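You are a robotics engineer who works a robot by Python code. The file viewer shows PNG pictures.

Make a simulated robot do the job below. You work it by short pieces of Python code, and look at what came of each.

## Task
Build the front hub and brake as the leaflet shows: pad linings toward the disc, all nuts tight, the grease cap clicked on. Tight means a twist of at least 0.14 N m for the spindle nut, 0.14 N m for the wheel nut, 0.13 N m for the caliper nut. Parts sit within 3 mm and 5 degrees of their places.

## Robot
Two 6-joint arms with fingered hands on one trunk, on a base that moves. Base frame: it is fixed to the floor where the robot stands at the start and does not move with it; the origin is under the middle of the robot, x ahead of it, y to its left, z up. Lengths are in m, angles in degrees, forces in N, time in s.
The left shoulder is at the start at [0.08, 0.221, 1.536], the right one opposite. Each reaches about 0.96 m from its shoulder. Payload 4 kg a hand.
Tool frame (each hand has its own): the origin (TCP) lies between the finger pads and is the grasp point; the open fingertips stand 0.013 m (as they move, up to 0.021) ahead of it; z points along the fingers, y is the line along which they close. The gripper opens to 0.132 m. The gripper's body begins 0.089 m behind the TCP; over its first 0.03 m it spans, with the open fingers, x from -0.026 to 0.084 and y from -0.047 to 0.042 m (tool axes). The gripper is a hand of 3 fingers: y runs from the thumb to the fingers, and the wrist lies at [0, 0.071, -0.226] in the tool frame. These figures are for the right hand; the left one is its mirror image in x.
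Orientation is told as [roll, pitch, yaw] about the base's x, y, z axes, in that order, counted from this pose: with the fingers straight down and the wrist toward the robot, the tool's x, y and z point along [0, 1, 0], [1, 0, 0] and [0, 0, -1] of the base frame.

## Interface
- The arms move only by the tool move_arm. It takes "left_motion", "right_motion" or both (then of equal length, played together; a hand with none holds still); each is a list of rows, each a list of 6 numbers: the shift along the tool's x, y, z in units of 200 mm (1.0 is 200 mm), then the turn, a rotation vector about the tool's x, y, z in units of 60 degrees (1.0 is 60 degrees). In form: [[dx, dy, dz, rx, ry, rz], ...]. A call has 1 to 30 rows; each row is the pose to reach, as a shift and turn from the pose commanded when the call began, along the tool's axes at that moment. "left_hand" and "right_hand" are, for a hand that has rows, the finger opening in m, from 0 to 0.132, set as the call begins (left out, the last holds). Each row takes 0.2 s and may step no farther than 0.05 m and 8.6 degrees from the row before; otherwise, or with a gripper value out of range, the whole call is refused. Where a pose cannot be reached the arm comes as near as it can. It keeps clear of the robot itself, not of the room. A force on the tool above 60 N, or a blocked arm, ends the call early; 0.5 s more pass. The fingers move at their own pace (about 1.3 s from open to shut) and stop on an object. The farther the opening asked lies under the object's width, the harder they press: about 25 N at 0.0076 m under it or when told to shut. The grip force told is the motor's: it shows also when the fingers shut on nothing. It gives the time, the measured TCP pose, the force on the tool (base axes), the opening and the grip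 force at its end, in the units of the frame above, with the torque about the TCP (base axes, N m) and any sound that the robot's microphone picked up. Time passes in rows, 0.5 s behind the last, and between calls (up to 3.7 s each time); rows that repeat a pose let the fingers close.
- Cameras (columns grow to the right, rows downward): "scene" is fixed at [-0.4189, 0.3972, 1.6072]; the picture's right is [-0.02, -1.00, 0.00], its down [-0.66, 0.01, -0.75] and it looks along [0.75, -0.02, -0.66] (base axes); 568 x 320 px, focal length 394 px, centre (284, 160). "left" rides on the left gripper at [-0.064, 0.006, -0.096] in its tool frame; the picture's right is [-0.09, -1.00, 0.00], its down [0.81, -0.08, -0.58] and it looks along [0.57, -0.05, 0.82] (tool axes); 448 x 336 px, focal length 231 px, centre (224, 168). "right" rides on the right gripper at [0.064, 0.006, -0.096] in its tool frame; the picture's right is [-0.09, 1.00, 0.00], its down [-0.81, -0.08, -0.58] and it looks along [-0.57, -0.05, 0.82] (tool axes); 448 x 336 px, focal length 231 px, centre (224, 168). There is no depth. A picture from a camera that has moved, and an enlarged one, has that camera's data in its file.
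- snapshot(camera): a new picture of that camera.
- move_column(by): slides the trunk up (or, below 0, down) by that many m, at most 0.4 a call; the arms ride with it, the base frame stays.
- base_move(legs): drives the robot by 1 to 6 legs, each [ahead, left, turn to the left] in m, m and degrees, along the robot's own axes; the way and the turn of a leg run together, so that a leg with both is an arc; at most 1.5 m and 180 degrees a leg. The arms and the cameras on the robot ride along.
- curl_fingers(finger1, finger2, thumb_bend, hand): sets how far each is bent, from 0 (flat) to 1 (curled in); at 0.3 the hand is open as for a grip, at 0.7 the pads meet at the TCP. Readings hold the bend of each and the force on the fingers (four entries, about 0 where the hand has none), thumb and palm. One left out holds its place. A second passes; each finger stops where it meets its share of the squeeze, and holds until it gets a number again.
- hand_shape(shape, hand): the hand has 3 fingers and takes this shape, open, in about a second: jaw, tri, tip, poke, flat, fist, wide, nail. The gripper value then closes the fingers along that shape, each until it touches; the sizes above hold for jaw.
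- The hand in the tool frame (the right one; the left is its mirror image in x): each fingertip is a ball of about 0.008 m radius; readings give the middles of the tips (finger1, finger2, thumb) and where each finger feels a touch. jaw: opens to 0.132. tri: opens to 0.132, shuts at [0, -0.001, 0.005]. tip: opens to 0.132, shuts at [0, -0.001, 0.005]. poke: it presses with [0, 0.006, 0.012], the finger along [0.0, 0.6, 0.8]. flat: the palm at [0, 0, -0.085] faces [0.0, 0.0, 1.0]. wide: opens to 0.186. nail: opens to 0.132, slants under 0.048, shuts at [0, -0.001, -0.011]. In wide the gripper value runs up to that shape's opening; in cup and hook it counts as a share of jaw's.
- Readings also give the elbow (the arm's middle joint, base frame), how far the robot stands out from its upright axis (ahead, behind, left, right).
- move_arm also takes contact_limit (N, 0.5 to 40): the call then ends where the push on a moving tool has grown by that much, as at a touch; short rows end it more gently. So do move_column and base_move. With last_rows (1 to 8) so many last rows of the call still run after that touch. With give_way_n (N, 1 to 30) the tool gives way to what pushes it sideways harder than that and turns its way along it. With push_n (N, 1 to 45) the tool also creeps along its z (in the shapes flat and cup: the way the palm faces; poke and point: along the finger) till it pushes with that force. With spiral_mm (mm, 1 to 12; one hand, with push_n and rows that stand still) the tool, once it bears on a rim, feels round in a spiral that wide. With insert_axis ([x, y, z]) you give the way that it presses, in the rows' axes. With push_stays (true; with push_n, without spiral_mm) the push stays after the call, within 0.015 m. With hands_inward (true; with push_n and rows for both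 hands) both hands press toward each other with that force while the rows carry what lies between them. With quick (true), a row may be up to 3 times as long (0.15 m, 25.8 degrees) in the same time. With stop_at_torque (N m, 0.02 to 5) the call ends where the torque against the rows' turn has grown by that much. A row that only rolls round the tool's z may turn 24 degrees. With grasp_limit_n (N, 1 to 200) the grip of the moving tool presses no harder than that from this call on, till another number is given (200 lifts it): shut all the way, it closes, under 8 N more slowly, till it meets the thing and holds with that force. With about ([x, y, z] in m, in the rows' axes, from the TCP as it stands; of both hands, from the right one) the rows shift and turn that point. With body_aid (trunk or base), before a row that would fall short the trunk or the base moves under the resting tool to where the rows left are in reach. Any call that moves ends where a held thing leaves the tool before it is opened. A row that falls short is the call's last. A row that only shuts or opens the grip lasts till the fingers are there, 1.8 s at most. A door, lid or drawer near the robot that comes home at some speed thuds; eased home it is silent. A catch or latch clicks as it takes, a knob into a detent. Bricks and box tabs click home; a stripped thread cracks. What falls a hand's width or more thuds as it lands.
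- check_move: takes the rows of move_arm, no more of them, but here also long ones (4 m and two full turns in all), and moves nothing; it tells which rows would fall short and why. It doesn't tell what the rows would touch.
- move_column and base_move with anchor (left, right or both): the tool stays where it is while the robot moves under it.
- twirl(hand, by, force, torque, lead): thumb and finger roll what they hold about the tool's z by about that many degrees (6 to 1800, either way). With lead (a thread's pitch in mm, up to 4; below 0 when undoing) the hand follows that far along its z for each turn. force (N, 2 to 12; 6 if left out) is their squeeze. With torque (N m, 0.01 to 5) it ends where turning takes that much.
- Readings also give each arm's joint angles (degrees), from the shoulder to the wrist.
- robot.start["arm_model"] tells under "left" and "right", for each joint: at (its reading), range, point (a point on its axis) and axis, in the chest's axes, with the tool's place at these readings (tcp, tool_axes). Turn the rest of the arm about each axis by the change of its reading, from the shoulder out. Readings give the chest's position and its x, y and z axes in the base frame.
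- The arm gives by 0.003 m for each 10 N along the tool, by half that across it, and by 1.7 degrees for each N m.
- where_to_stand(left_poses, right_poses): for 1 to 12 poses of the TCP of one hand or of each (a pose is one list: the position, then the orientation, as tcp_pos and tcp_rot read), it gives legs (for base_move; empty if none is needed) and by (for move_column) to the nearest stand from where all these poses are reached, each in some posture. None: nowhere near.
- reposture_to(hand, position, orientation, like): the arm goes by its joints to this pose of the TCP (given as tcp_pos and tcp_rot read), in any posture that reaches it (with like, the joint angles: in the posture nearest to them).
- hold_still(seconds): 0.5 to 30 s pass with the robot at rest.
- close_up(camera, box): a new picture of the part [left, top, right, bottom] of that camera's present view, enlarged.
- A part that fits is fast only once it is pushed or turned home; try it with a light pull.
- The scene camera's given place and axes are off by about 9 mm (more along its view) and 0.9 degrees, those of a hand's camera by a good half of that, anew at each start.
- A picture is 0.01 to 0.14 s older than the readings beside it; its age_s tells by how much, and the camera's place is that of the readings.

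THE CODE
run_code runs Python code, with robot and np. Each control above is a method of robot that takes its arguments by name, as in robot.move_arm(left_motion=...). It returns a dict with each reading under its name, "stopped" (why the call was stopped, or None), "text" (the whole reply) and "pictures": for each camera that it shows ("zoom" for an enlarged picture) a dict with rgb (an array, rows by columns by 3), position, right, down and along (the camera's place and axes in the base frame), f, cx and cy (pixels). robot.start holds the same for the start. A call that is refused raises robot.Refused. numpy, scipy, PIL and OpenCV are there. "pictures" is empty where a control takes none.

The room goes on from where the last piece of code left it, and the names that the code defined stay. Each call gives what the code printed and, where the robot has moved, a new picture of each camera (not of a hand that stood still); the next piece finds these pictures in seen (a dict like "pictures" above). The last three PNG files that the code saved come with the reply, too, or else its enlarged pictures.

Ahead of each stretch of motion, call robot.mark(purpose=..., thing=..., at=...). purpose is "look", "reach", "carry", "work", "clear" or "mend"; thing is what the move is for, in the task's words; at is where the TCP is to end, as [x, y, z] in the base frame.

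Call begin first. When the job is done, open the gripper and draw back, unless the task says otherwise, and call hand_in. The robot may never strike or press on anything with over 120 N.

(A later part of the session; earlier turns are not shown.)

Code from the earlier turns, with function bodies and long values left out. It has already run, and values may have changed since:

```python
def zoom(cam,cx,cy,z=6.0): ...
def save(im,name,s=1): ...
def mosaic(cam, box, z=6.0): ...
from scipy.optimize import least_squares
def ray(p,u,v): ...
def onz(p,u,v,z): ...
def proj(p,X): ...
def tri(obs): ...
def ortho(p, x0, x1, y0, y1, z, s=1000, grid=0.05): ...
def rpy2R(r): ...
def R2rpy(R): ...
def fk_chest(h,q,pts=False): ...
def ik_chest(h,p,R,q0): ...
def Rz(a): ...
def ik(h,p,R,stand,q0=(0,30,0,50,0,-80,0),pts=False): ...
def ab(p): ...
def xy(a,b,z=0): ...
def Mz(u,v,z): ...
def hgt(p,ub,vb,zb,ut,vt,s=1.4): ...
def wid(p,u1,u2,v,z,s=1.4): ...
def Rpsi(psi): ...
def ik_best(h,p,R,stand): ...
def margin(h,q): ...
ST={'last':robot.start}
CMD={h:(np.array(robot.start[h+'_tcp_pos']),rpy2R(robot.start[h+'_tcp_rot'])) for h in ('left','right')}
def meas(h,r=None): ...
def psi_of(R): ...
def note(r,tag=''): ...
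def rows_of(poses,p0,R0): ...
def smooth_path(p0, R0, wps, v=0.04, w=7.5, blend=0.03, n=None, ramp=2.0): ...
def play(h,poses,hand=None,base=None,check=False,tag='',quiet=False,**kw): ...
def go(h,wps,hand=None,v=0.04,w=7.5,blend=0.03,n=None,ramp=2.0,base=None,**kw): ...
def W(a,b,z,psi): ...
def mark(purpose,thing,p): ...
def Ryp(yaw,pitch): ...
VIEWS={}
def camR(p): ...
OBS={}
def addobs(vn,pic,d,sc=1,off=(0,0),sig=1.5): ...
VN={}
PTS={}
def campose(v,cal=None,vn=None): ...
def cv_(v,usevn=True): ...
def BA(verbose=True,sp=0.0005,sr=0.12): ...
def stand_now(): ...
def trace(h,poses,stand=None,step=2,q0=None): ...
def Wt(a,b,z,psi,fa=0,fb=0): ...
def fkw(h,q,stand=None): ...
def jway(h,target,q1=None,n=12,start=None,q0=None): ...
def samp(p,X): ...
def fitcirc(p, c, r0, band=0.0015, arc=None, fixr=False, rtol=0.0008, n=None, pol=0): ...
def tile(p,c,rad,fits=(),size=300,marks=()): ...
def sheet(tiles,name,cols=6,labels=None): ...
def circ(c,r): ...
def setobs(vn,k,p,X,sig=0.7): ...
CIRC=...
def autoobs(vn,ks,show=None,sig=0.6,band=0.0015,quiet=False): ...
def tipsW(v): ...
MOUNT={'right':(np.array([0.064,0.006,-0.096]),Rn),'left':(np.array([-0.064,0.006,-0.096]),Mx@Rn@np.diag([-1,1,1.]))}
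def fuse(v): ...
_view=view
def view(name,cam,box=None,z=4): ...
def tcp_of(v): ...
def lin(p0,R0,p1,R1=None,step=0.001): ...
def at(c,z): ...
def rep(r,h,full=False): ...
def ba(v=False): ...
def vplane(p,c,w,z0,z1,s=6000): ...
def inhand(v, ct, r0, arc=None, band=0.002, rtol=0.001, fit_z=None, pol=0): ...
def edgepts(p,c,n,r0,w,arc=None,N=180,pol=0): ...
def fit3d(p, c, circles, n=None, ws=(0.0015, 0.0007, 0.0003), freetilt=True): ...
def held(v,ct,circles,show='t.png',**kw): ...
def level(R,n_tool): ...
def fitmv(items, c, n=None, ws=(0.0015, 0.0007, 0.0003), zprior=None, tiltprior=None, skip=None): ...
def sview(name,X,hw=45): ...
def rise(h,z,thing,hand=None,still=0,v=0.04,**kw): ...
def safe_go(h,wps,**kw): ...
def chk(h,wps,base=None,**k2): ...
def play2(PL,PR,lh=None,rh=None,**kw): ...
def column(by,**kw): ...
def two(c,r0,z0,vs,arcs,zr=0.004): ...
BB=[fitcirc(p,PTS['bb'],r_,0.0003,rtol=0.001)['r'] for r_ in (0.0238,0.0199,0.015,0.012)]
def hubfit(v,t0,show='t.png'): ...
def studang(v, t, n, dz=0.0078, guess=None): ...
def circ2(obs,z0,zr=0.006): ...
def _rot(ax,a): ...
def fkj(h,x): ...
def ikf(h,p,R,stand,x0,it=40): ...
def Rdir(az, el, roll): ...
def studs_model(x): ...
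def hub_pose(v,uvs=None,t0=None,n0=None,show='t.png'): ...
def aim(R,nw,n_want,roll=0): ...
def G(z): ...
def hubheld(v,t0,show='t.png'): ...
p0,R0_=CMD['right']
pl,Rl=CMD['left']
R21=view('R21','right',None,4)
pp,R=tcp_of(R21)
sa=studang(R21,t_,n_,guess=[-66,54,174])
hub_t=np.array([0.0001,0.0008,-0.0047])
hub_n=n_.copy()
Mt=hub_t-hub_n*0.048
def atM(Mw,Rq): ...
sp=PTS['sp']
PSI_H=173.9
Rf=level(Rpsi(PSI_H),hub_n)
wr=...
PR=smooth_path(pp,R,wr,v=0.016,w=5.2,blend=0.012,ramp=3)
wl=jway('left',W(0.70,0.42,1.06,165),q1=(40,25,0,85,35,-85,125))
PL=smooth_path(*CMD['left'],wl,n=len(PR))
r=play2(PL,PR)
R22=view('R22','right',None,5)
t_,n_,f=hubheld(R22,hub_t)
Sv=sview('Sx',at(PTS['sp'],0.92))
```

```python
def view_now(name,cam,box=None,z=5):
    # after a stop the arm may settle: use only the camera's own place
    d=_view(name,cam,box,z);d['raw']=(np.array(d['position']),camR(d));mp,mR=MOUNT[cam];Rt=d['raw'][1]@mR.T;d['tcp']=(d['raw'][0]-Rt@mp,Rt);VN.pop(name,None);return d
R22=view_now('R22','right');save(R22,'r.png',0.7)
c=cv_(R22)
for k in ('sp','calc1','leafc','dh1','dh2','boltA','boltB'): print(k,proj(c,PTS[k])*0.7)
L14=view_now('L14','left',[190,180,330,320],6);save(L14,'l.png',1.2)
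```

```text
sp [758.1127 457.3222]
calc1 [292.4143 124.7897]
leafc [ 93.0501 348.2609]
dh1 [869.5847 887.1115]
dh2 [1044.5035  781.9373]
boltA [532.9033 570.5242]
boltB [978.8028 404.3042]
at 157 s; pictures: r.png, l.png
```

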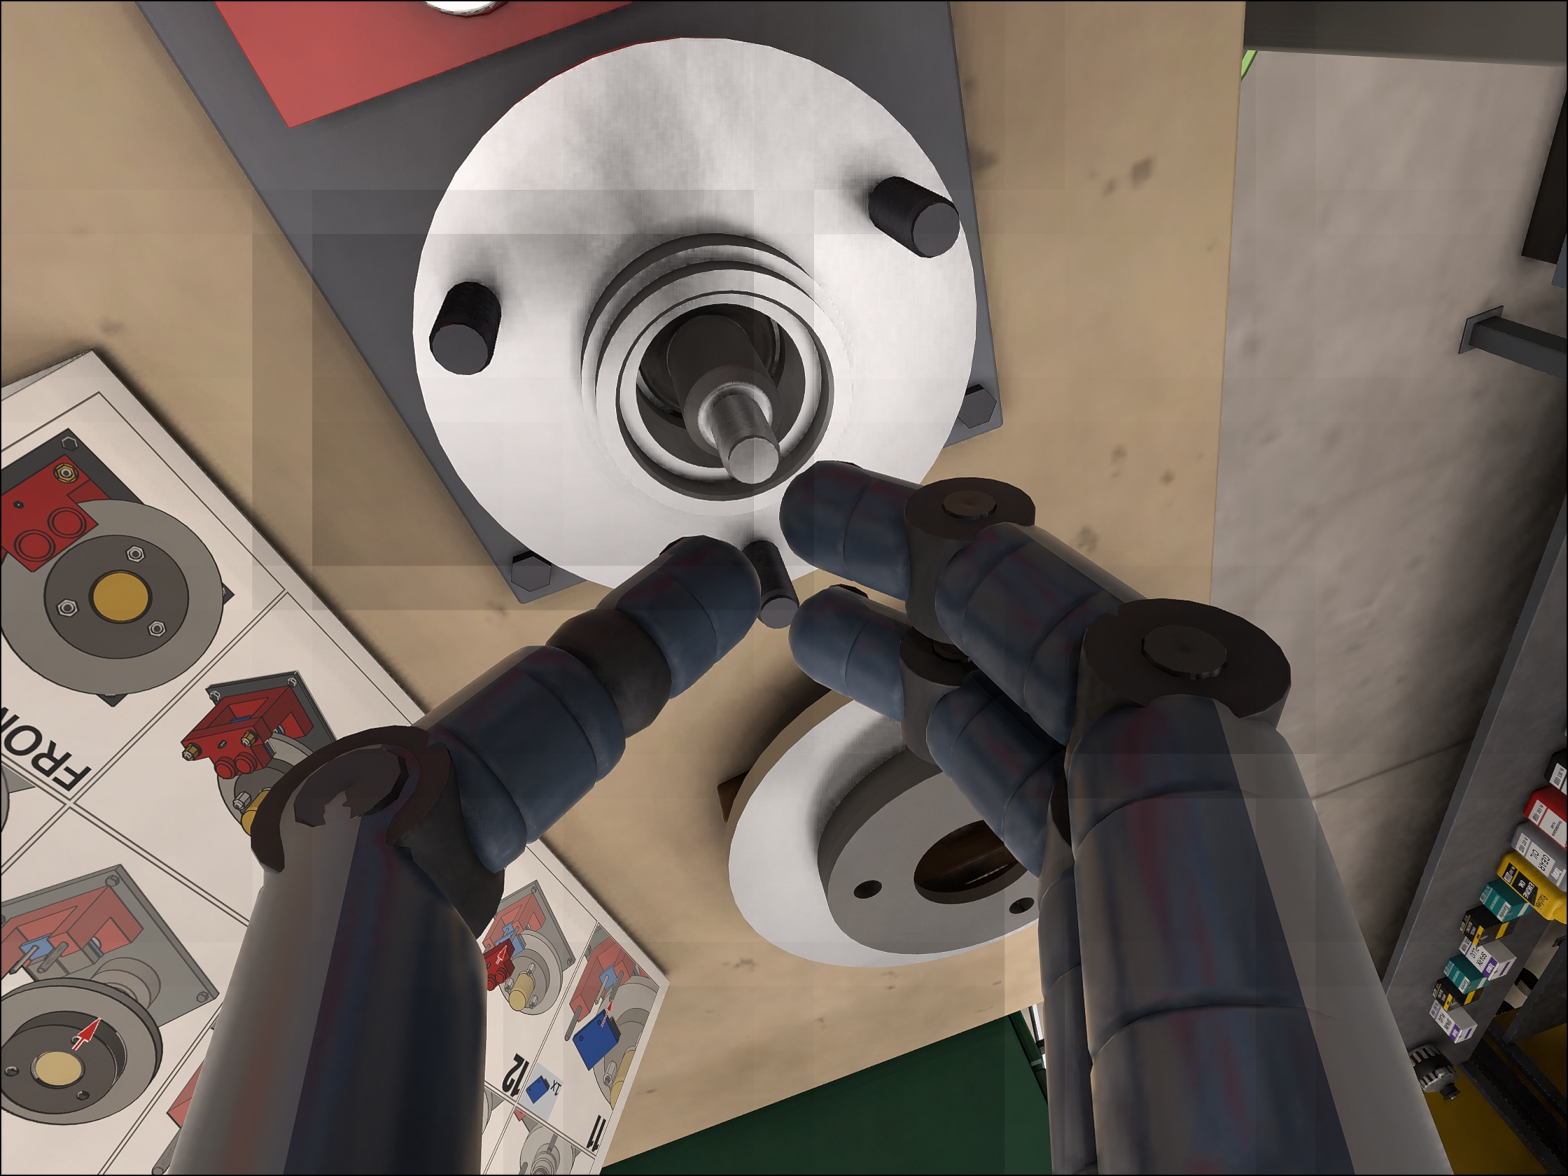

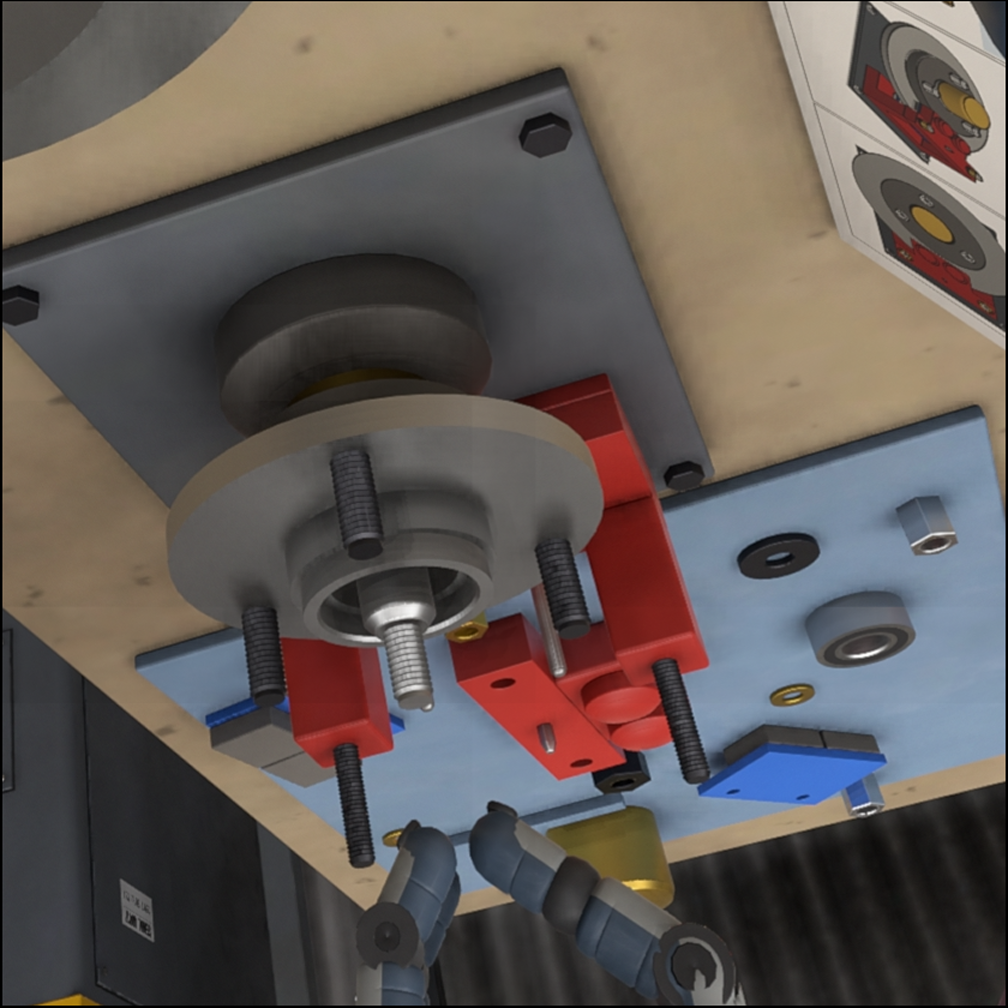

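```python
def locate(vn,sp_=0.0006,sr=0.1,verbose=True):
    V=VIEWS[vn];ob=[(k,o) for (v,k),o in OBS.items() if v==vn and k in PTS]
    P=np.array([PTS[k] for k,o in ob]);a=np.array([o for k,o in ob])
    def res(x):
        p,R=campose(V,None,x);X=(P-p)@R;sg=np.hypot(a[:,2:],0.00012/X[:,2:])
        return np.r_[((X[:,:2]/X[:,2:]-a[:,:2])/sg).ravel(),x[:3]/sp_,x[3:]/np.radians(sr)]
    s=least_squares(res,np.zeros(6),x_scale=0.001);VN[vn]=s.x
    if verbose: print(vn,'vn',(s.x*np.r_[[1000]*3,[57.3]*3]).round(2),{k:round(float(np.linalg.norm(s.fun[2*i:2*i+2])),1) for i,(k,o) in enumerate(ob)})
addobs('R22',R22,dict(sp=(753,461),calc1=(290,127),leafc=(92,351),dh1=(868,889),dh3=(1021,905),boltA=(531,575)),0.7,sig=1.5);autoobs('R22',['sp','dh1']);locate('R22')
addobs('L14',L14,dict(boltA=(546,139),boltC=(684,480),sp=(413,700),stud1=(697,776),stud2=(361,859),bw=(779,558),wn1=(934,544),calh1=(503,684),calh2=(581,762),padB1=(804,797),padB2=(733,791)),1.2,sig=1.5);locate('L14')
cR,cL=cv_(R22),cv_(L14)
HS=[]
for a_,b_ in (((460,349),(573,628)),((935,229),(269,695)),((777,612),(365,548))):
    X,e=tri([(cR,a_[0]/0.7,a_[1]/0.7),(cL,b_[0]/1.2,b_[1]/1.2)]);HS.append(X);d=ab(X-PTS['sp']);print(ab(X),e,round(np.hypot(d[0],d[1]),4),round(np.degrees(np.arctan2(d[1],d[0])),1))
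print('centre',ab(np.mean(HS,0)-PTS['sp'])*1000)
f=fit3d(cR,at(PTS['sp'],HS[0][2]-0.0078),[(0.02487,0,'near'),(0.06836,-0.020,None)]);print(ab(f['c']),ab(f['n'])*57.3,f['inl'])
save(tile(cR,f['c'],0.08,f['fits'],700),'t.png')
```

```text
R22 sp [1.04 0.5  0.  ] 4.98 0.98 0.37 
R22 dh1 [1.2  1.44 0.  ] 6.92 1.0 0.2 
R22 vn [-0.47 -0.91 -0.18 -0.05 -0.04  0.04] {'sp': 0.5, 'calc1': 0.9, 'leafc': 0.7, 'dh1': 0.3, 'dh3': 0.7, 'boltA': 1.4}
L14 vn [-0.68 -0.47  0.75 -0.09  0.16 -0.11] {'boltA': 0.5, 'boltC': 0.5, 'sp': 1.5, 'stud1': 0.3, 'stud2': 1.8, 'bw': 0.6, 'wn1': 0.8, 'calh1': 1.0, 'calh2': 0.1, 'padB1': 0.7, 'padB2': 0.3}
[ 0.6421 -0.0932  0.9113] [0.2, 0.2] 0.0569 -36.0
[ 0.5456 -0.0831  0.9112] [0.4, 0.4] 0.0555 -155.2
[ 0.603  -0.0048  0.9114] [0.1, 0.1] 0.0553 82.8
centre [  0.8889  -0.6178 -21.8306]
[ 0.5964 -0.0598  0.903 ] [-0.005  -0.092  57.2999] 0.9937888198757764
at 157 s; pictures: t.png
```

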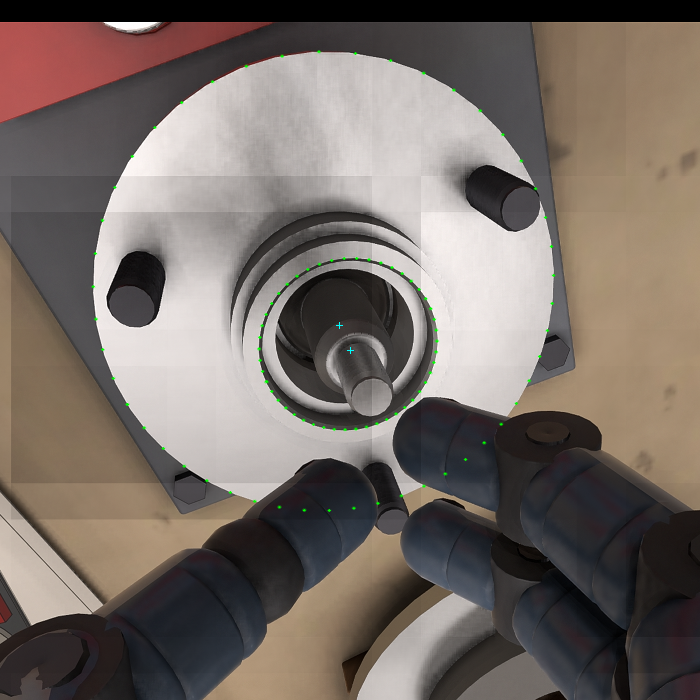

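```python
CMD['right']=tcp_of(R22);CMD['left']=tcp_of(L14)
Rg=Rpsi(168);c=PTS['sp']-Rg@[0,0.001,0]
PR=smooth_path(*CMD['right'],[(at(c,0.955),Rg),(at(c,0.93),Rg),(at(c,0.9005),Rg)],v=0.012,w=4,blend=0.008,n=12)
PL=smooth_path(*CMD['left'],[W(0.77,0.42,1.16,160)],n=len(PR))
mark('mend','hub (turn its studs to the leaflet\'s angle)',at(c,0.9005))
t=robot.check_move(left_motion=rows_of(PL,*CMD['left']),right_motion=rows_of(PR,*CMD['right']))['text'];print(t)
# the fingers need a moment to open before they pass the spindle's tip
PR=[PR[0]]*2+PR;PL=smooth_path(*CMD['left'],[W(0.77,0.42,1.16,160)],n=len(PR))
r=play2(PL,PR,rh=0.078)
R23=view('R23','right',None,4);save(R23,'r.png',0.7)
```

```text
every row is in reach
left fingertips at the last pose, as now bent (base frame): [[0.207, 0.821, 1.155], [0.217, 0.799, 1.155], [0.326, 0.86, 1.156]]
right fingertips at the last pose, as now bent (base frame): [[0.472, 0.352, 0.895], [0.461, 0.373, 0.895], [0.483, 0.373, 0.896]]
t=160.1 left ab [0.7684 0.4206 1.1607] psi 160.0 tilt [-0.13 -0.06] F [ 0.2 -0.1  0.9] T [-0.001  0.028  0.02 ] open 0.1072 grip 0.1
   tips [[-0.0121, 0.062, 0.0049], [0.0119, 0.0616, 0.0045], [-0.0001, -0.0628, 0.0042]] ff [0.0, 0.1, 0.1, 0.0, 0.0, 0.0] q [37.4, 30.6, 0.0, 92.9, 33.1, -97.7, 134.9]
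t=160.1 right ab [ 0.5965 -0.0603  0.9011] psi 168.0 tilt [-0.49  0.1 ] F [ 0.4 -0.3  0.3] T [0.028 0.001 0.01 ] open 0.0777 grip 0.0
   tips [[0.0123, 0.0468, 0.0051], [-0.0121, 0.0475, 0.0059], [-0.0004, -0.0479, 0.0037]] ff [0.0, 0.0, 0.1, 0.0, 0.0, 0.0] q [-47.9, -1.9, 0.0, 93.0, -35.4, -72.1, -114.6]
at 160 s; pictures: scene, right, left, r.png
```

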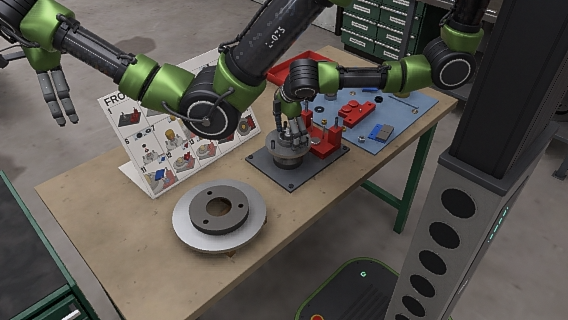

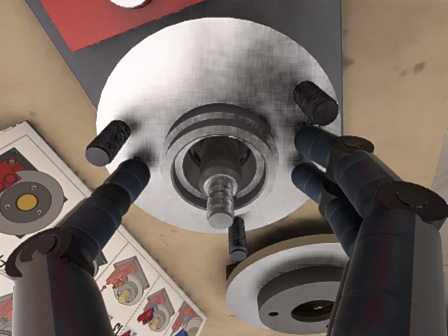

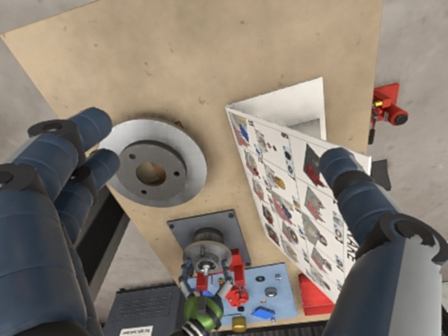

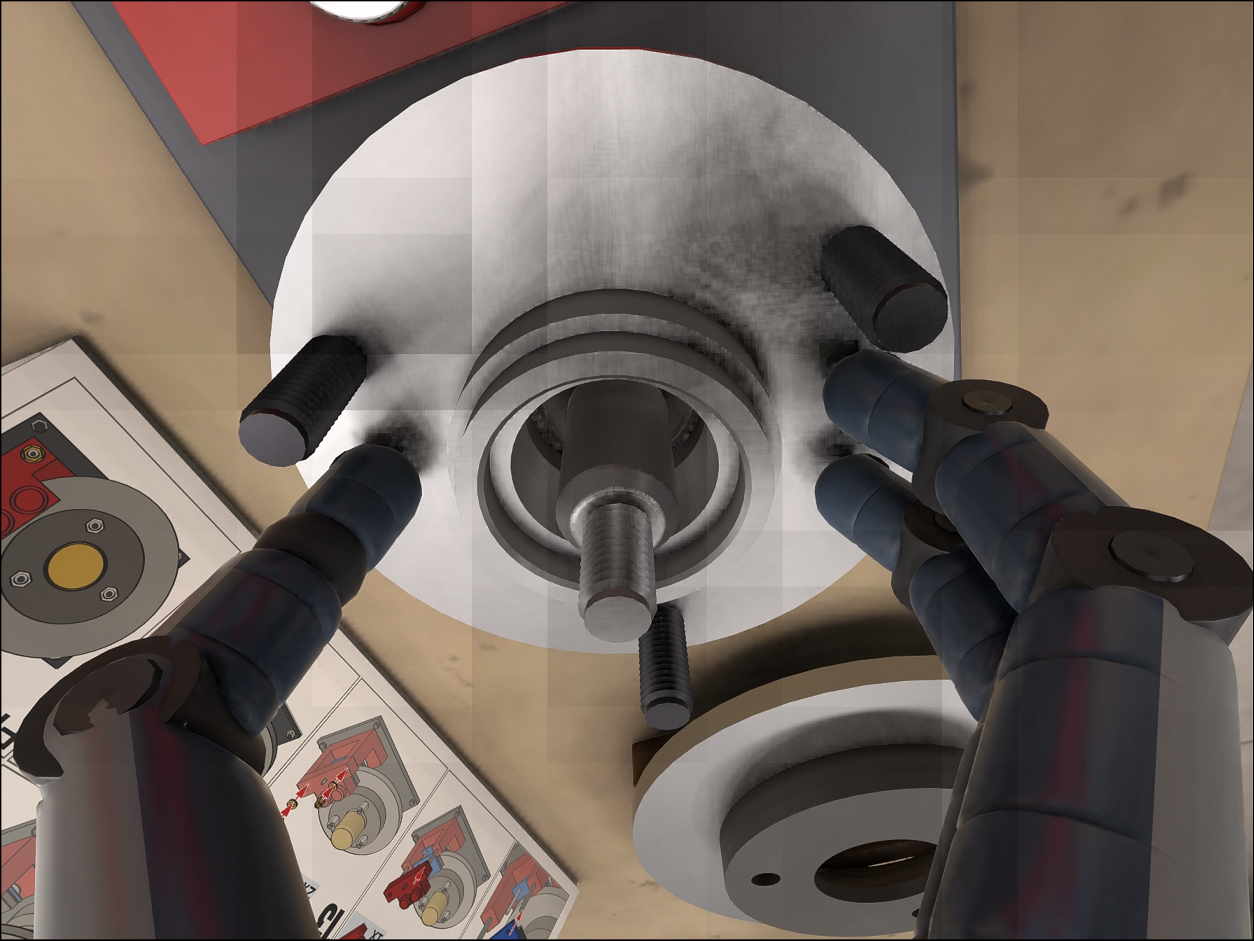

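```python
p0,R0_=CMD['right']
r=play('right',[(p0,R0_)]*3,hand=0.0,grasp_limit_n=16,quiet=True)
R1_=Rz(6.8)@R0_
r=play('right',smooth_path(p0,R0_,[(p0,R1_)],w=2,ramp=1))
R24=view('R24','right',None,4)
def hub_angle(c,z=0.9112,g=(-30,90,-150)):
    Q=[]
    for a in g:
        X=at(PTS['sp'],z)+0.056*xy(np.cos(np.radians(a)),np.sin(np.radians(a)));f=fitcirc(c,X,0.005,0.003,rtol=0.0003);Q.append(f)
    m=np.mean([f['c'] for f in Q],0)
    print('studs',[(round(np.degrees(np.arctan2(*ab(f['c']-m)[[1,0]])),2),round(f['frac'],2)) for f in Q],'centre',(ab(m-PTS['sp'])*1000).round(2))
    return Q
Q=hub_angle(cv_(R24));save(tile(cv_(R24),at(PTS['sp'],0.9),0.08,Q,700),'t.png')
```

```text
t=163.4 right ab [ 0.5968 -0.0584  0.9   ] psi 174.5 tilt [-0.47  0.35] F [-0.1 -0.4 -0.3] T [ 0.02   0.036 -0.08 ] open 0.0564 grip 16.0
   tips [[0.0126, 0.0365, 0.0051], [-0.0122, 0.0352, 0.0046], [0.0003, -0.0364, 0.0038]] ff [8.6, 8.0, 0.0, 0.0, 15.4, 0.1] q [-47.1, -3.0, 0.0, 94.0, -33.0, -67.8, -120.9]
   >> right_touch: [[0.0117, 0.0305, 0.0047], [-0.01, 0.0302, 0.0049], [0.0014, -0.031, 0.004]]
studs [(np.float64(-30.44), np.float64(0.98)), (np.float64(89.6), np.float64(0.97)), (np.float64(-150.3), np.float64(0.87))] centre [  0.48   0.93 -21.93]
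at 163 s; pictures: scene, right, t.png
```

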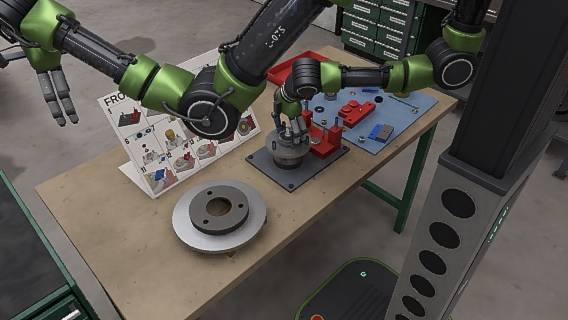

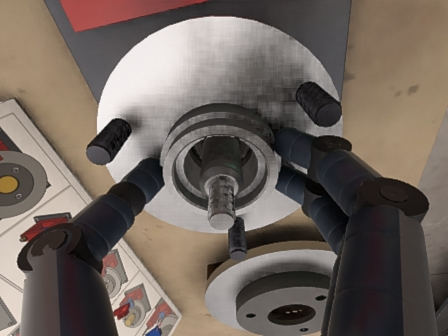

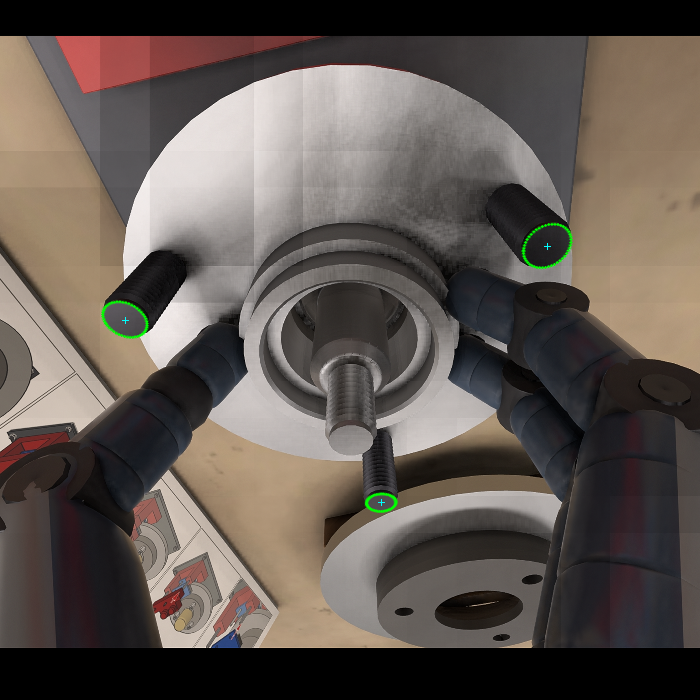

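```python
rise('right',0.96,'hub',hand=0.072,still=1,quiet=True)
for k in list(OBS):
    if k[1] in('bb',): OBS[(k[0],'bbold')]=OBS.pop(k)
PTS['bbold']=PTS['bb']
Sv=sview('Sx',xy(0.731,-0.418,0.824));f=fitcirc(Sv,xy(0.731,-0.418,PTS['bbold'][2]),BB[1],0.004,fixr=True);print(ab(f['c']),f['frac'],f['rms']);PTS['bb']=f['c']
c=PTS['bb']
mark('reach','outer bearing',at(c,0.825))
r=safe_go('right',[W(0.645,-0.22,0.96,150),W(0.72,-0.39,0.905,122),(at(c,0.86),Rpsi(118))],hand=0.062,blend=0.03)
R25=view('R25','right',None,4);save(R25,'r.png',0.6)
f=fitcirc(cv_(R25),PTS['bb'],BB[1],0.003,rtol=0.0003);print(ab(f['c']),f['r'],f['frac'],f['rms'])
```

```text
[ 0.7325 -0.4186  0.8239] 1.0 0.2830730571536736
t=169.4 right ab [ 0.7331 -0.419   0.8583] psi 118.2 tilt [-0.23  0.22] F [0.1 0.7 0.3] T [0.014 0.015 0.   ] open 0.0619 grip 0.0
   tips [[0.011, 0.0396, 0.0055], [-0.0122, 0.0396, 0.0045], [0.0, -0.0397, 0.0037]] ff [0.0, 0.0, 0.0, 0.0, 0.0, 0.0] q [5.2, 7.4, 0.0, 75.1, -36.7, -63.3, -112.1]
[ 0.7331 -0.418   0.8239] 0.019822385336433386 1.0 0.32851299202304457
at 169 s; pictures: scene, right, r.png
```

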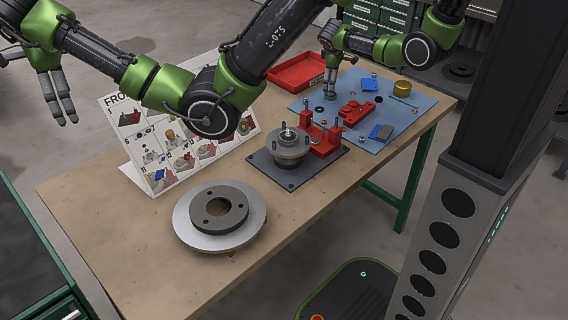

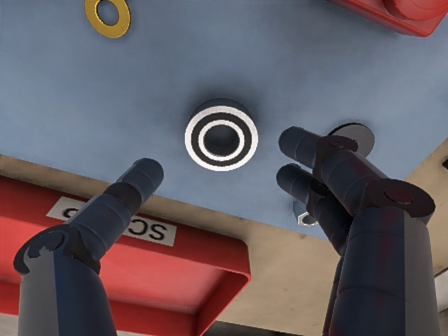

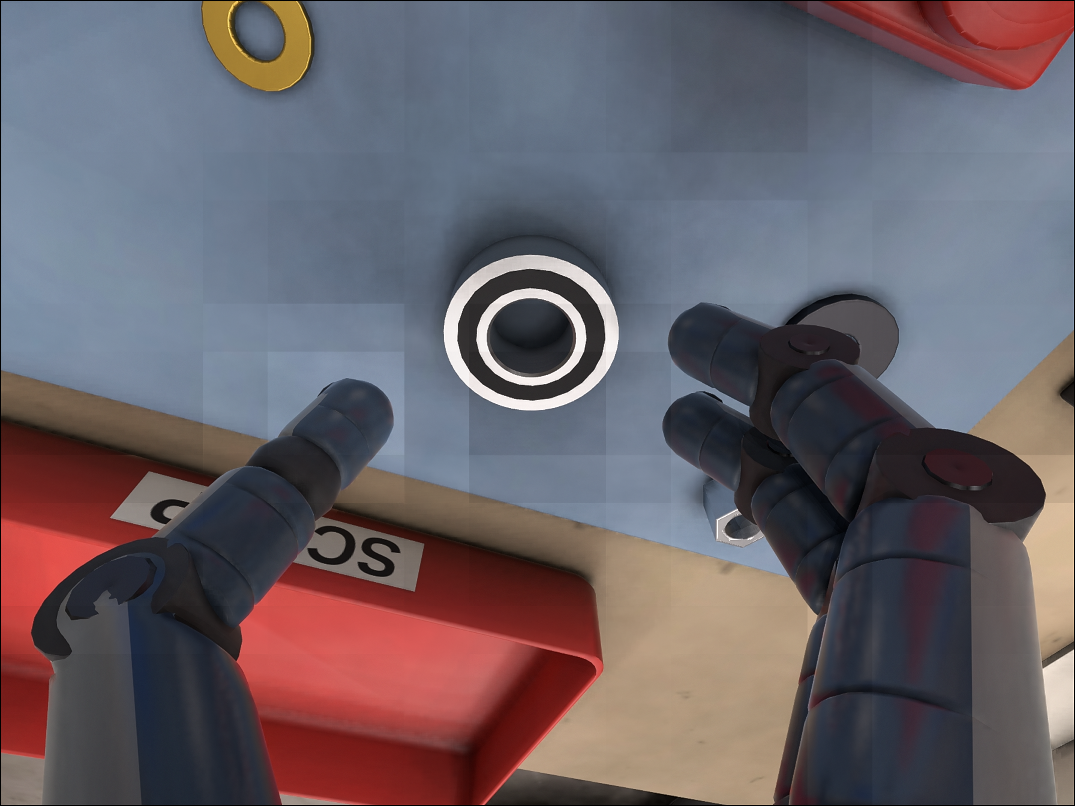

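```python
CMD['right']=tcp_of(R25)
Rg=Rpsi(118);c=f['c']-Rg@[0.0,0.0012,0]
r=go('right',[(at(c,0.852),Rg),(at(c,0.825),Rg)],v=0.02,blend=0.005,quiet=True)
p0,R0_=CMD['right']
r=play('right',[(p0,R0_)]*3,hand=0.0,grasp_limit_n=14)
Rg=Rpsi(170);c=PTS['sp']-Rg@[0.0,0.0012,0]
if 0.035<r['right_opening']<0.046:
    mark('carry','outer bearing',at(c,0.918))
    r=safe_go('right',[(at(p0,0.88),R0_),W(0.71,-0.33,0.955,128),W(0.645,-0.18,0.972,150),(at(c,0.972),Rg),(at(c,0.957),Rg)],blend=0.012,v=0.035)
    R26=view('R26','right',None,5);save(R26,'r.png',0.7)
```

```text
t=172.8 right ab [ 0.7323 -0.4187  0.8244] psi 117.7 tilt [ 0.05 -0.09] F [-0.6 -0.9 -0.8] T [0.007 0.021 0.   ] open 0.0402 grip 14.0
   tips [[0.0116, 0.0276, 0.0048], [-0.0127, 0.0266, 0.0055], [-0.0002, -0.0282, 0.0031]] ff [6.4, 6.8, 0.0, 0.0, 13.1, 0.0] q [5.1, 8.9, 0.0, 67.0, -39.3, -58.3, -106.7]
   >> right_touch: [[0.0097, 0.0223, 0.0051], [-0.0089, 0.0217, 0.0051], [0.0005, -0.0219, 0.0035]]
t=176.5 right ab [ 0.5967 -0.0596  0.9571] psi 169.7 tilt [ 0.26 -0.25] F [ 0.2  0.1 -1.2] T [ 0.014  0.015 -0.01 ] open 0.0402 grip 14.1
   tips [[0.0116, 0.0276, 0.0048], [-0.0127, 0.0266, 0.0055], [-0.0002, -0.0282, 0.0031]] ff [6.3, 6.9, 0.1, 0.0, 12.9, 0.0] q [-48.4, -2.2, 0.0, 102.7, -34.4, -79.0, -121.2]
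   >> right_touch: [[0.0088, 0.0217, 0.0046], [-0.0085, 0.0215, 0.0057], [-0.0005, -0.0217, 0.0034]]
at 176 s; pictures: scene, right, r.png
```

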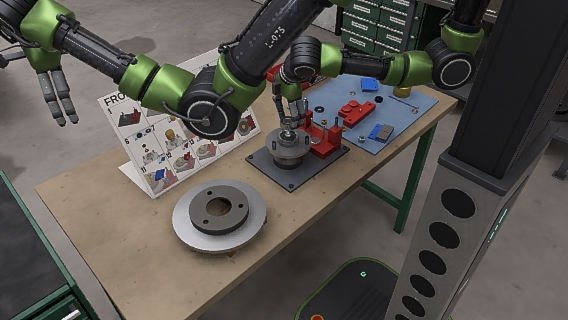

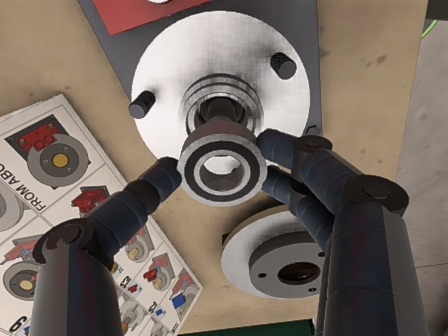

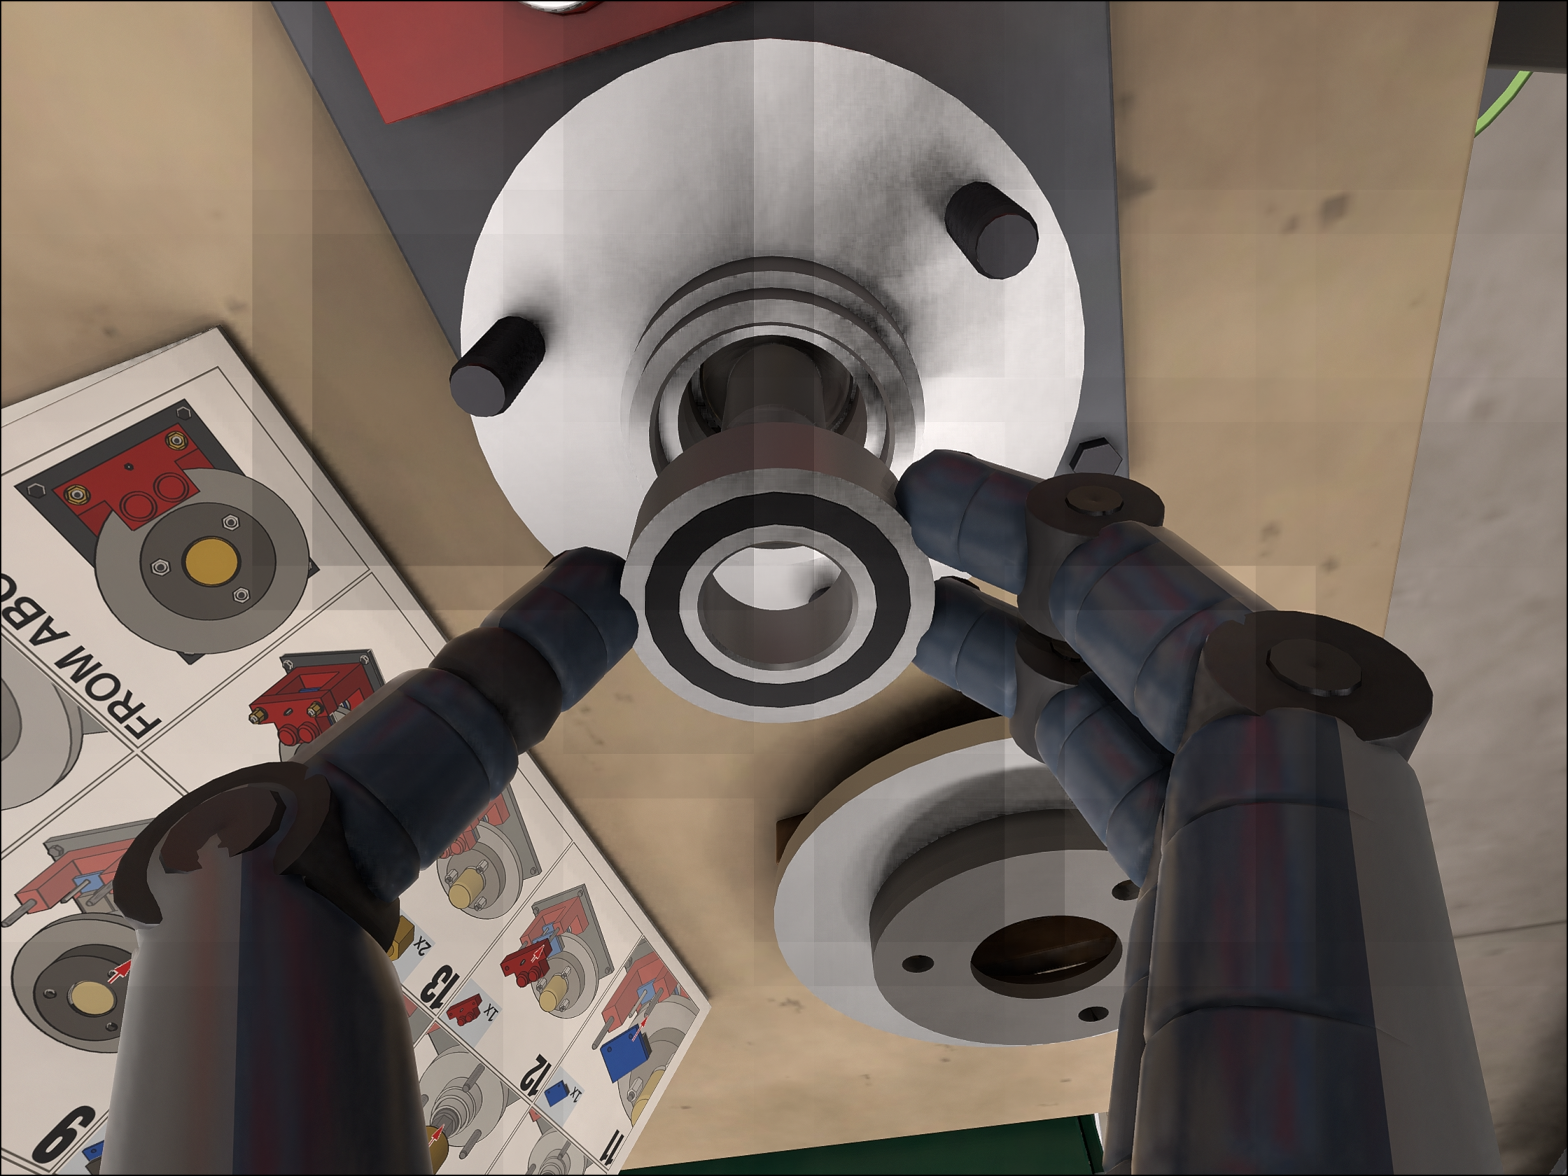

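```python
addobs('R26',R26,dict(calc1=(386,124),leafc=(218,328),dh1=(918,963),dh3=(1094,1014)),0.7,sig=1.5);locate('R26')
g=fit3d(cv_(R26),at(PTS['sp'],0.903),[(0.02487,0,'near'),(0.06836,-0.020,None)],freetilt=False);print('hub-sp',ab(g['c']-at(PTS['sp'],0.903))*1000,g['inl'])
t_,n_,f=held(R26,(0,0.0012,0.0),[(BB[1],0,None),(BB[2],0,None)],show=None)
pp,R=tcp_of(R26);print(ab(pp),ab(f['c']-PTS['sp'])*1000)
CMD['right']=(pp,R);Rg=level(R,n_);c=(PTS['sp']+g['c'])/2-Rg@t_
PP=smooth_path(pp,R,[(at(c,0.95),Rg),(at(c,0.931),Rg)],v=0.008,ramp=1,blend=0.003)+lin(at(c,0.931),Rg,at(c,0.9178),step=0.0016)
r=play('right',PP,contact_limit=5)
Sv=sview('Sx',at(PTS['sp'],0.91));save(tile(Sv,at(PTS['sp'],0.91),0.06,[circ(at(PTS['sp'],0.911),BB[1])],700),'t.png')
```

```text
R26 vn [-0.36  0.18 -0.17  0.   -0.01 -0.02] {'calc1': 0.9, 'leafc': 0.7, 'dh1': 0.2, 'dh3': 0.5}
hub-sp [ 0.5099 -0.2672 -0.128 ] 0.8847583643122676
in hand mm [-0.13  1.19 -0.26] tilt deg [0.25 1.  ] inliers 0.9
[ 0.5965 -0.0587  0.9574] [-0.6912  1.3951 24.546 ]
t=180.5 right ab [ 0.5982 -0.0601  0.9174] psi 169.7 tilt [-1.2   0.12] F [-1.3 -1.1 -1.1] T [ 0.013  0.029 -0.02 ] open 0.0402 grip 14.3
   tips [[0.0116, 0.0276, 0.0048], [-0.0127, 0.0266, 0.0055], [-0.0006, -0.0291, 0.0029]] ff [7.3, 7.7, 0.0, 0.0, 12.4, 0.0] q [-47.2, -2.0, 0.0, 96.3, -33.5, -73.8, -118.8]
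   >> right_touch: [[0.0088, 0.0213, 0.005], [-0.0091, 0.0219, 0.0054], [0.0002, -0.0218, 0.0037]]
   >> stopped in row 14 (right hand): the force on the tool changed by as much as was asked; the commanded pose now lies on the row's line, as far along as the tool got
at 180 s; pictures: scene, right, t.png
```

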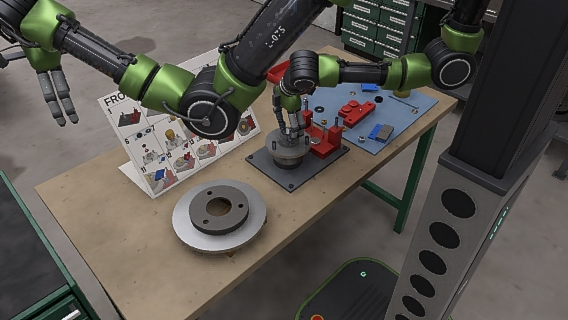

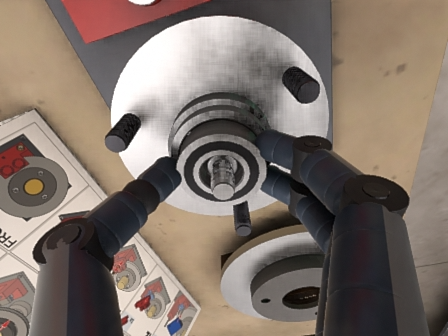

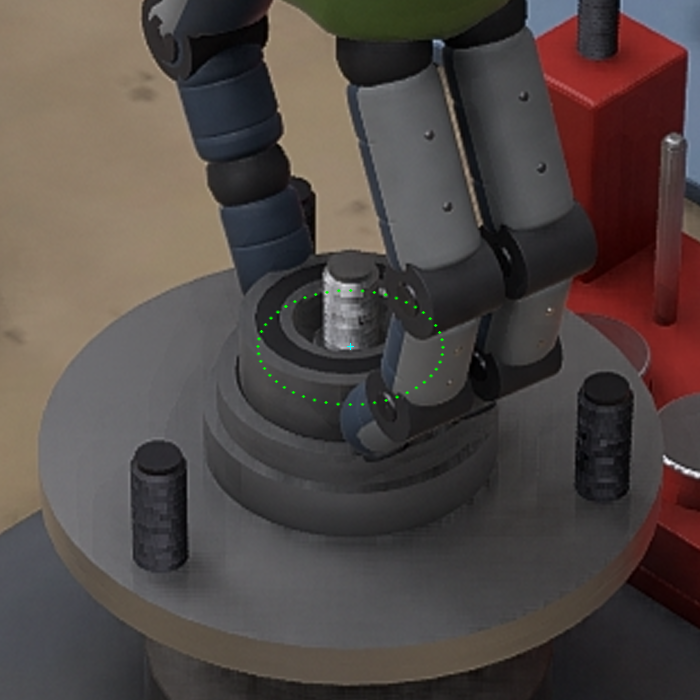

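```python
print({k:ab(v).round(4).tolist() for k,v in PTS.items()})
print(CIRC)
print(list(VIEWS.keys()))
print(ST['last']['text'])
import os;print(os.getcwd(),sorted(os.listdir('.'))[:200])
```

```text
(p, c, r0, band=0.0015, arc=None, fixr=False, rtol=0.0008, n=None, pol=0)
{'bw': [0.7083, -0.3297, 0.8104], 'rb': [0.749, -0.4047, 0.8247], 'p1': [0.6902, -0.4531, 0.8329], 'gn1': [0.643, -0.281, 0.8194], 'gw1': [0.6921, -0.5, 0.8101], 'wn1': [0.7717, -0.3237, 0.8239], 'calh1': [0.5757, -0.3348, 0.8297], 'calh2': [0.5846, -0.4565, 0.8296], 'pin1': [0.621, -0.1907, 0.8859], 'pin2': [0.5708, -0.1905, 0.8861], 'sp': [0.596, -0.0597, 0.9331], 'stud1': [0.6574, -0.2025, 0.9264], 'stud2': [0.535, -0.2025, 0.9268], 'bore1': [0.6169, -0.1577, 0.8336], 'bore2': [0.5749, -0.1577, 0.8334], 'boltA': [0.6843, 0.015, 0.8136], 'boltB': [0.5079, 0.0152, 0.8137], 'padB1': [0.6778, -0.6144, 0.8226], 'padB2': [0.6445, -0.5771, 0.8226], 'padA1': [0.4993, -0.3894, 0.8125], 'padA2': [0.487, -0.341, 0.8124], 'bb': [0.7325, -0.4186, 0.8239], 'wn3': [0.7084, -0.6575, 0.8241], 'ring': [0.5078, -0.4819, 0.8177], 'p2': [0.4622, -0.6349, 0.8336], 'gn2': [0.5712, -0.2965, 0.8195], 'wn2': [0.4942, -0.2924, 0.8246], 'gw2': [0.463, -0.5615, 0.8103], 'bn': [0.5943, -0.5277, 0.8201], 'cap': [0.563, -0.6298, 0.8477], 'dh1': [0.6109, 0.2176, 0.8566], 'dh2': [0.5186, 0.1877, 0.8567], 'dh3': [0.5388, 0.2826, 0.8566], 'hs2': [0.9061, 0.375, 0.8599], 'boltC': [0.6837, -0.2255, 0.8139], 'boltD': [0.5084, -0.2255, 0.8144], 'p1old': [0.75, -0.4682, 0.8325], 'calc1': [0.6714, -0.1338, 0.8334], 'leafc': [0.765, -0.1006, 0.8033], 'hs1': [0.9692, 0.449, 0.8595], 'hs3': [0.8732, 0.4665, 0.8598], 'bbold': [0.78, -0.5732, 0.8239]}
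{'ring': 0.0259, 'rb': 0.0254, 'bb': 0.0199, 'gw1': 0.0115, 'gw2': 0.0115, 'padA1': 0.0038, 'padA2': 0.0038, 'padB1': 0.0038, 'padB2': 0.0038, 'calh1': 0.0058, 'calh2': 0.0058, 'bore1': 0.0163, 'bore2': 0.0163, 'dh1': 0.0068, 'dh2': 0.0068, 'dh3': 0.0068, 'sp': np.float64(0.005018396981952804), 'stud1': 0.004, 'stud2': 0.004, 'hs1': 0.005, 'hs2': 0.005, 'hs3': 0.005}
['S0', 'L0', 'R0', 'L1', 'R1', 'L2', 'S1', 'R2', 'R3', 'R4', 'R5', 'R6', 'R7', 'S2', 'R8', 'R9', 'S3', 'R10', 'R11', 'Sx', 'Rx', 'R12', 'R13', 'R14', 'R15', 'Sh', 'Lh', 'L3', 'L4', 'R16', 'L5', 'L6', 'L7', 'L8', 'L9', 'S4', 'Sh2', 'Lh2', 'Rv', 'L10', 'L11', 'L12', 'L13', 'R17', 'R18', 'R19', 'R20', 'R21', 'R22', 'L14', 'R23', 'R24', 'R25', 'R26']
time: 180.5
left_tcp_pos: [0.2682, 0.834, 1.1606]
left_tcp_rot: [0.1, -0.1, -156.5]
left_force: [-0.2, -0.5, -0.3]
left_ft_torque: [0.01, -0.03, 0.01]
left_opening: 0.1072
left_grip_force: 0.0
left_shape: jaw
left_bend: [0.37, 0.37, 0.38]
left_finger forces: [0.1, 0.0, 0.1, 0.1, 0.0, 0.0]
left_fingertips: [[-0.0121, 0.062, 0.0049], [0.0119, 0.0616, 0.0045], [-0.0001, -0.0628, 0.0042]]
left_joint angles: [37.4, 30.6, 0.0, 92.9, 33.1, -97.7, 134.9]
left_elbow: [0.1571, 0.5028, 1.2307]
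right_tcp_pos: [0.4753, 0.3682, 0.9174]
right_tcp_rot: [0.1, -1.2, -146.8]
right_force: [-0.2, -1.7, -1.1]
right_ft_torque: [-0.01, 0.03, -0.02]
right_opening: 0.0402
right_grip_force: 14.3
right_shape: jaw
right_bend: [0.59, 0.58, 0.57]
right_finger forces: [7.3, 7.7, 0.0, 0.0, 12.4, 0.0]
right_fingertips: [[0.0116, 0.0276, 0.0048], [-0.0127, 0.0266, 0.0055], [-0.0006, -0.0291, 0.0029]]
right_touch: [[0.0088, 0.0213, 0.005], [-0.0091, 0.0219, 0.0054], [0.0002, -0.0218, 0.0037]]
right_joint angles: [-47.2, -2.0, 0.0, 96.3, -33.5, -73.8, -118.8]
right_elbow: [0.4227, -0.0145, 1.1586]
right joints allow a turn about the tool's z of: [70.0, -40.0]
trunk travel left (down, up): [-0.787, 0.053]
robot x, y, heading: [0.2124, 0.0668, 43.4]
stands out: [0.646, 0.29, 0.609, 0.32]
chest position: [0.2148, 0.0692, 1.5347]
chest axes: [[0.7255, 0.6882, -0.0019], [-0.6882, 0.7255, -0.0013], [0.0005, 0.0023, 1.0]]
stopped in row 14 (right hand): the force on the tool changed by as much as was asked; the commanded pose now lies on the row's line, as far along as the tool got
/workdir/runs/start0 ['.link', '.mark', '.new', '.shown', 'disc.png', 'l.png', 'l0.png', 'l1.png', 'l1b.png', 'l2.png', 'l3.png', 'l4.png', 'leaf.png', 'leafr.png', 'lh.png', 'mat.png', 'now.json', 'pics', 'printed.txt', 'r.png', 'r0.png', 'r1.png', 'r2.png', 'r3.png', 'r8.png', 's.png', 's0.png', 'sh.png', 't.png', 'top.png']
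at 180 s; pictures: none, as the robot has not moved
```

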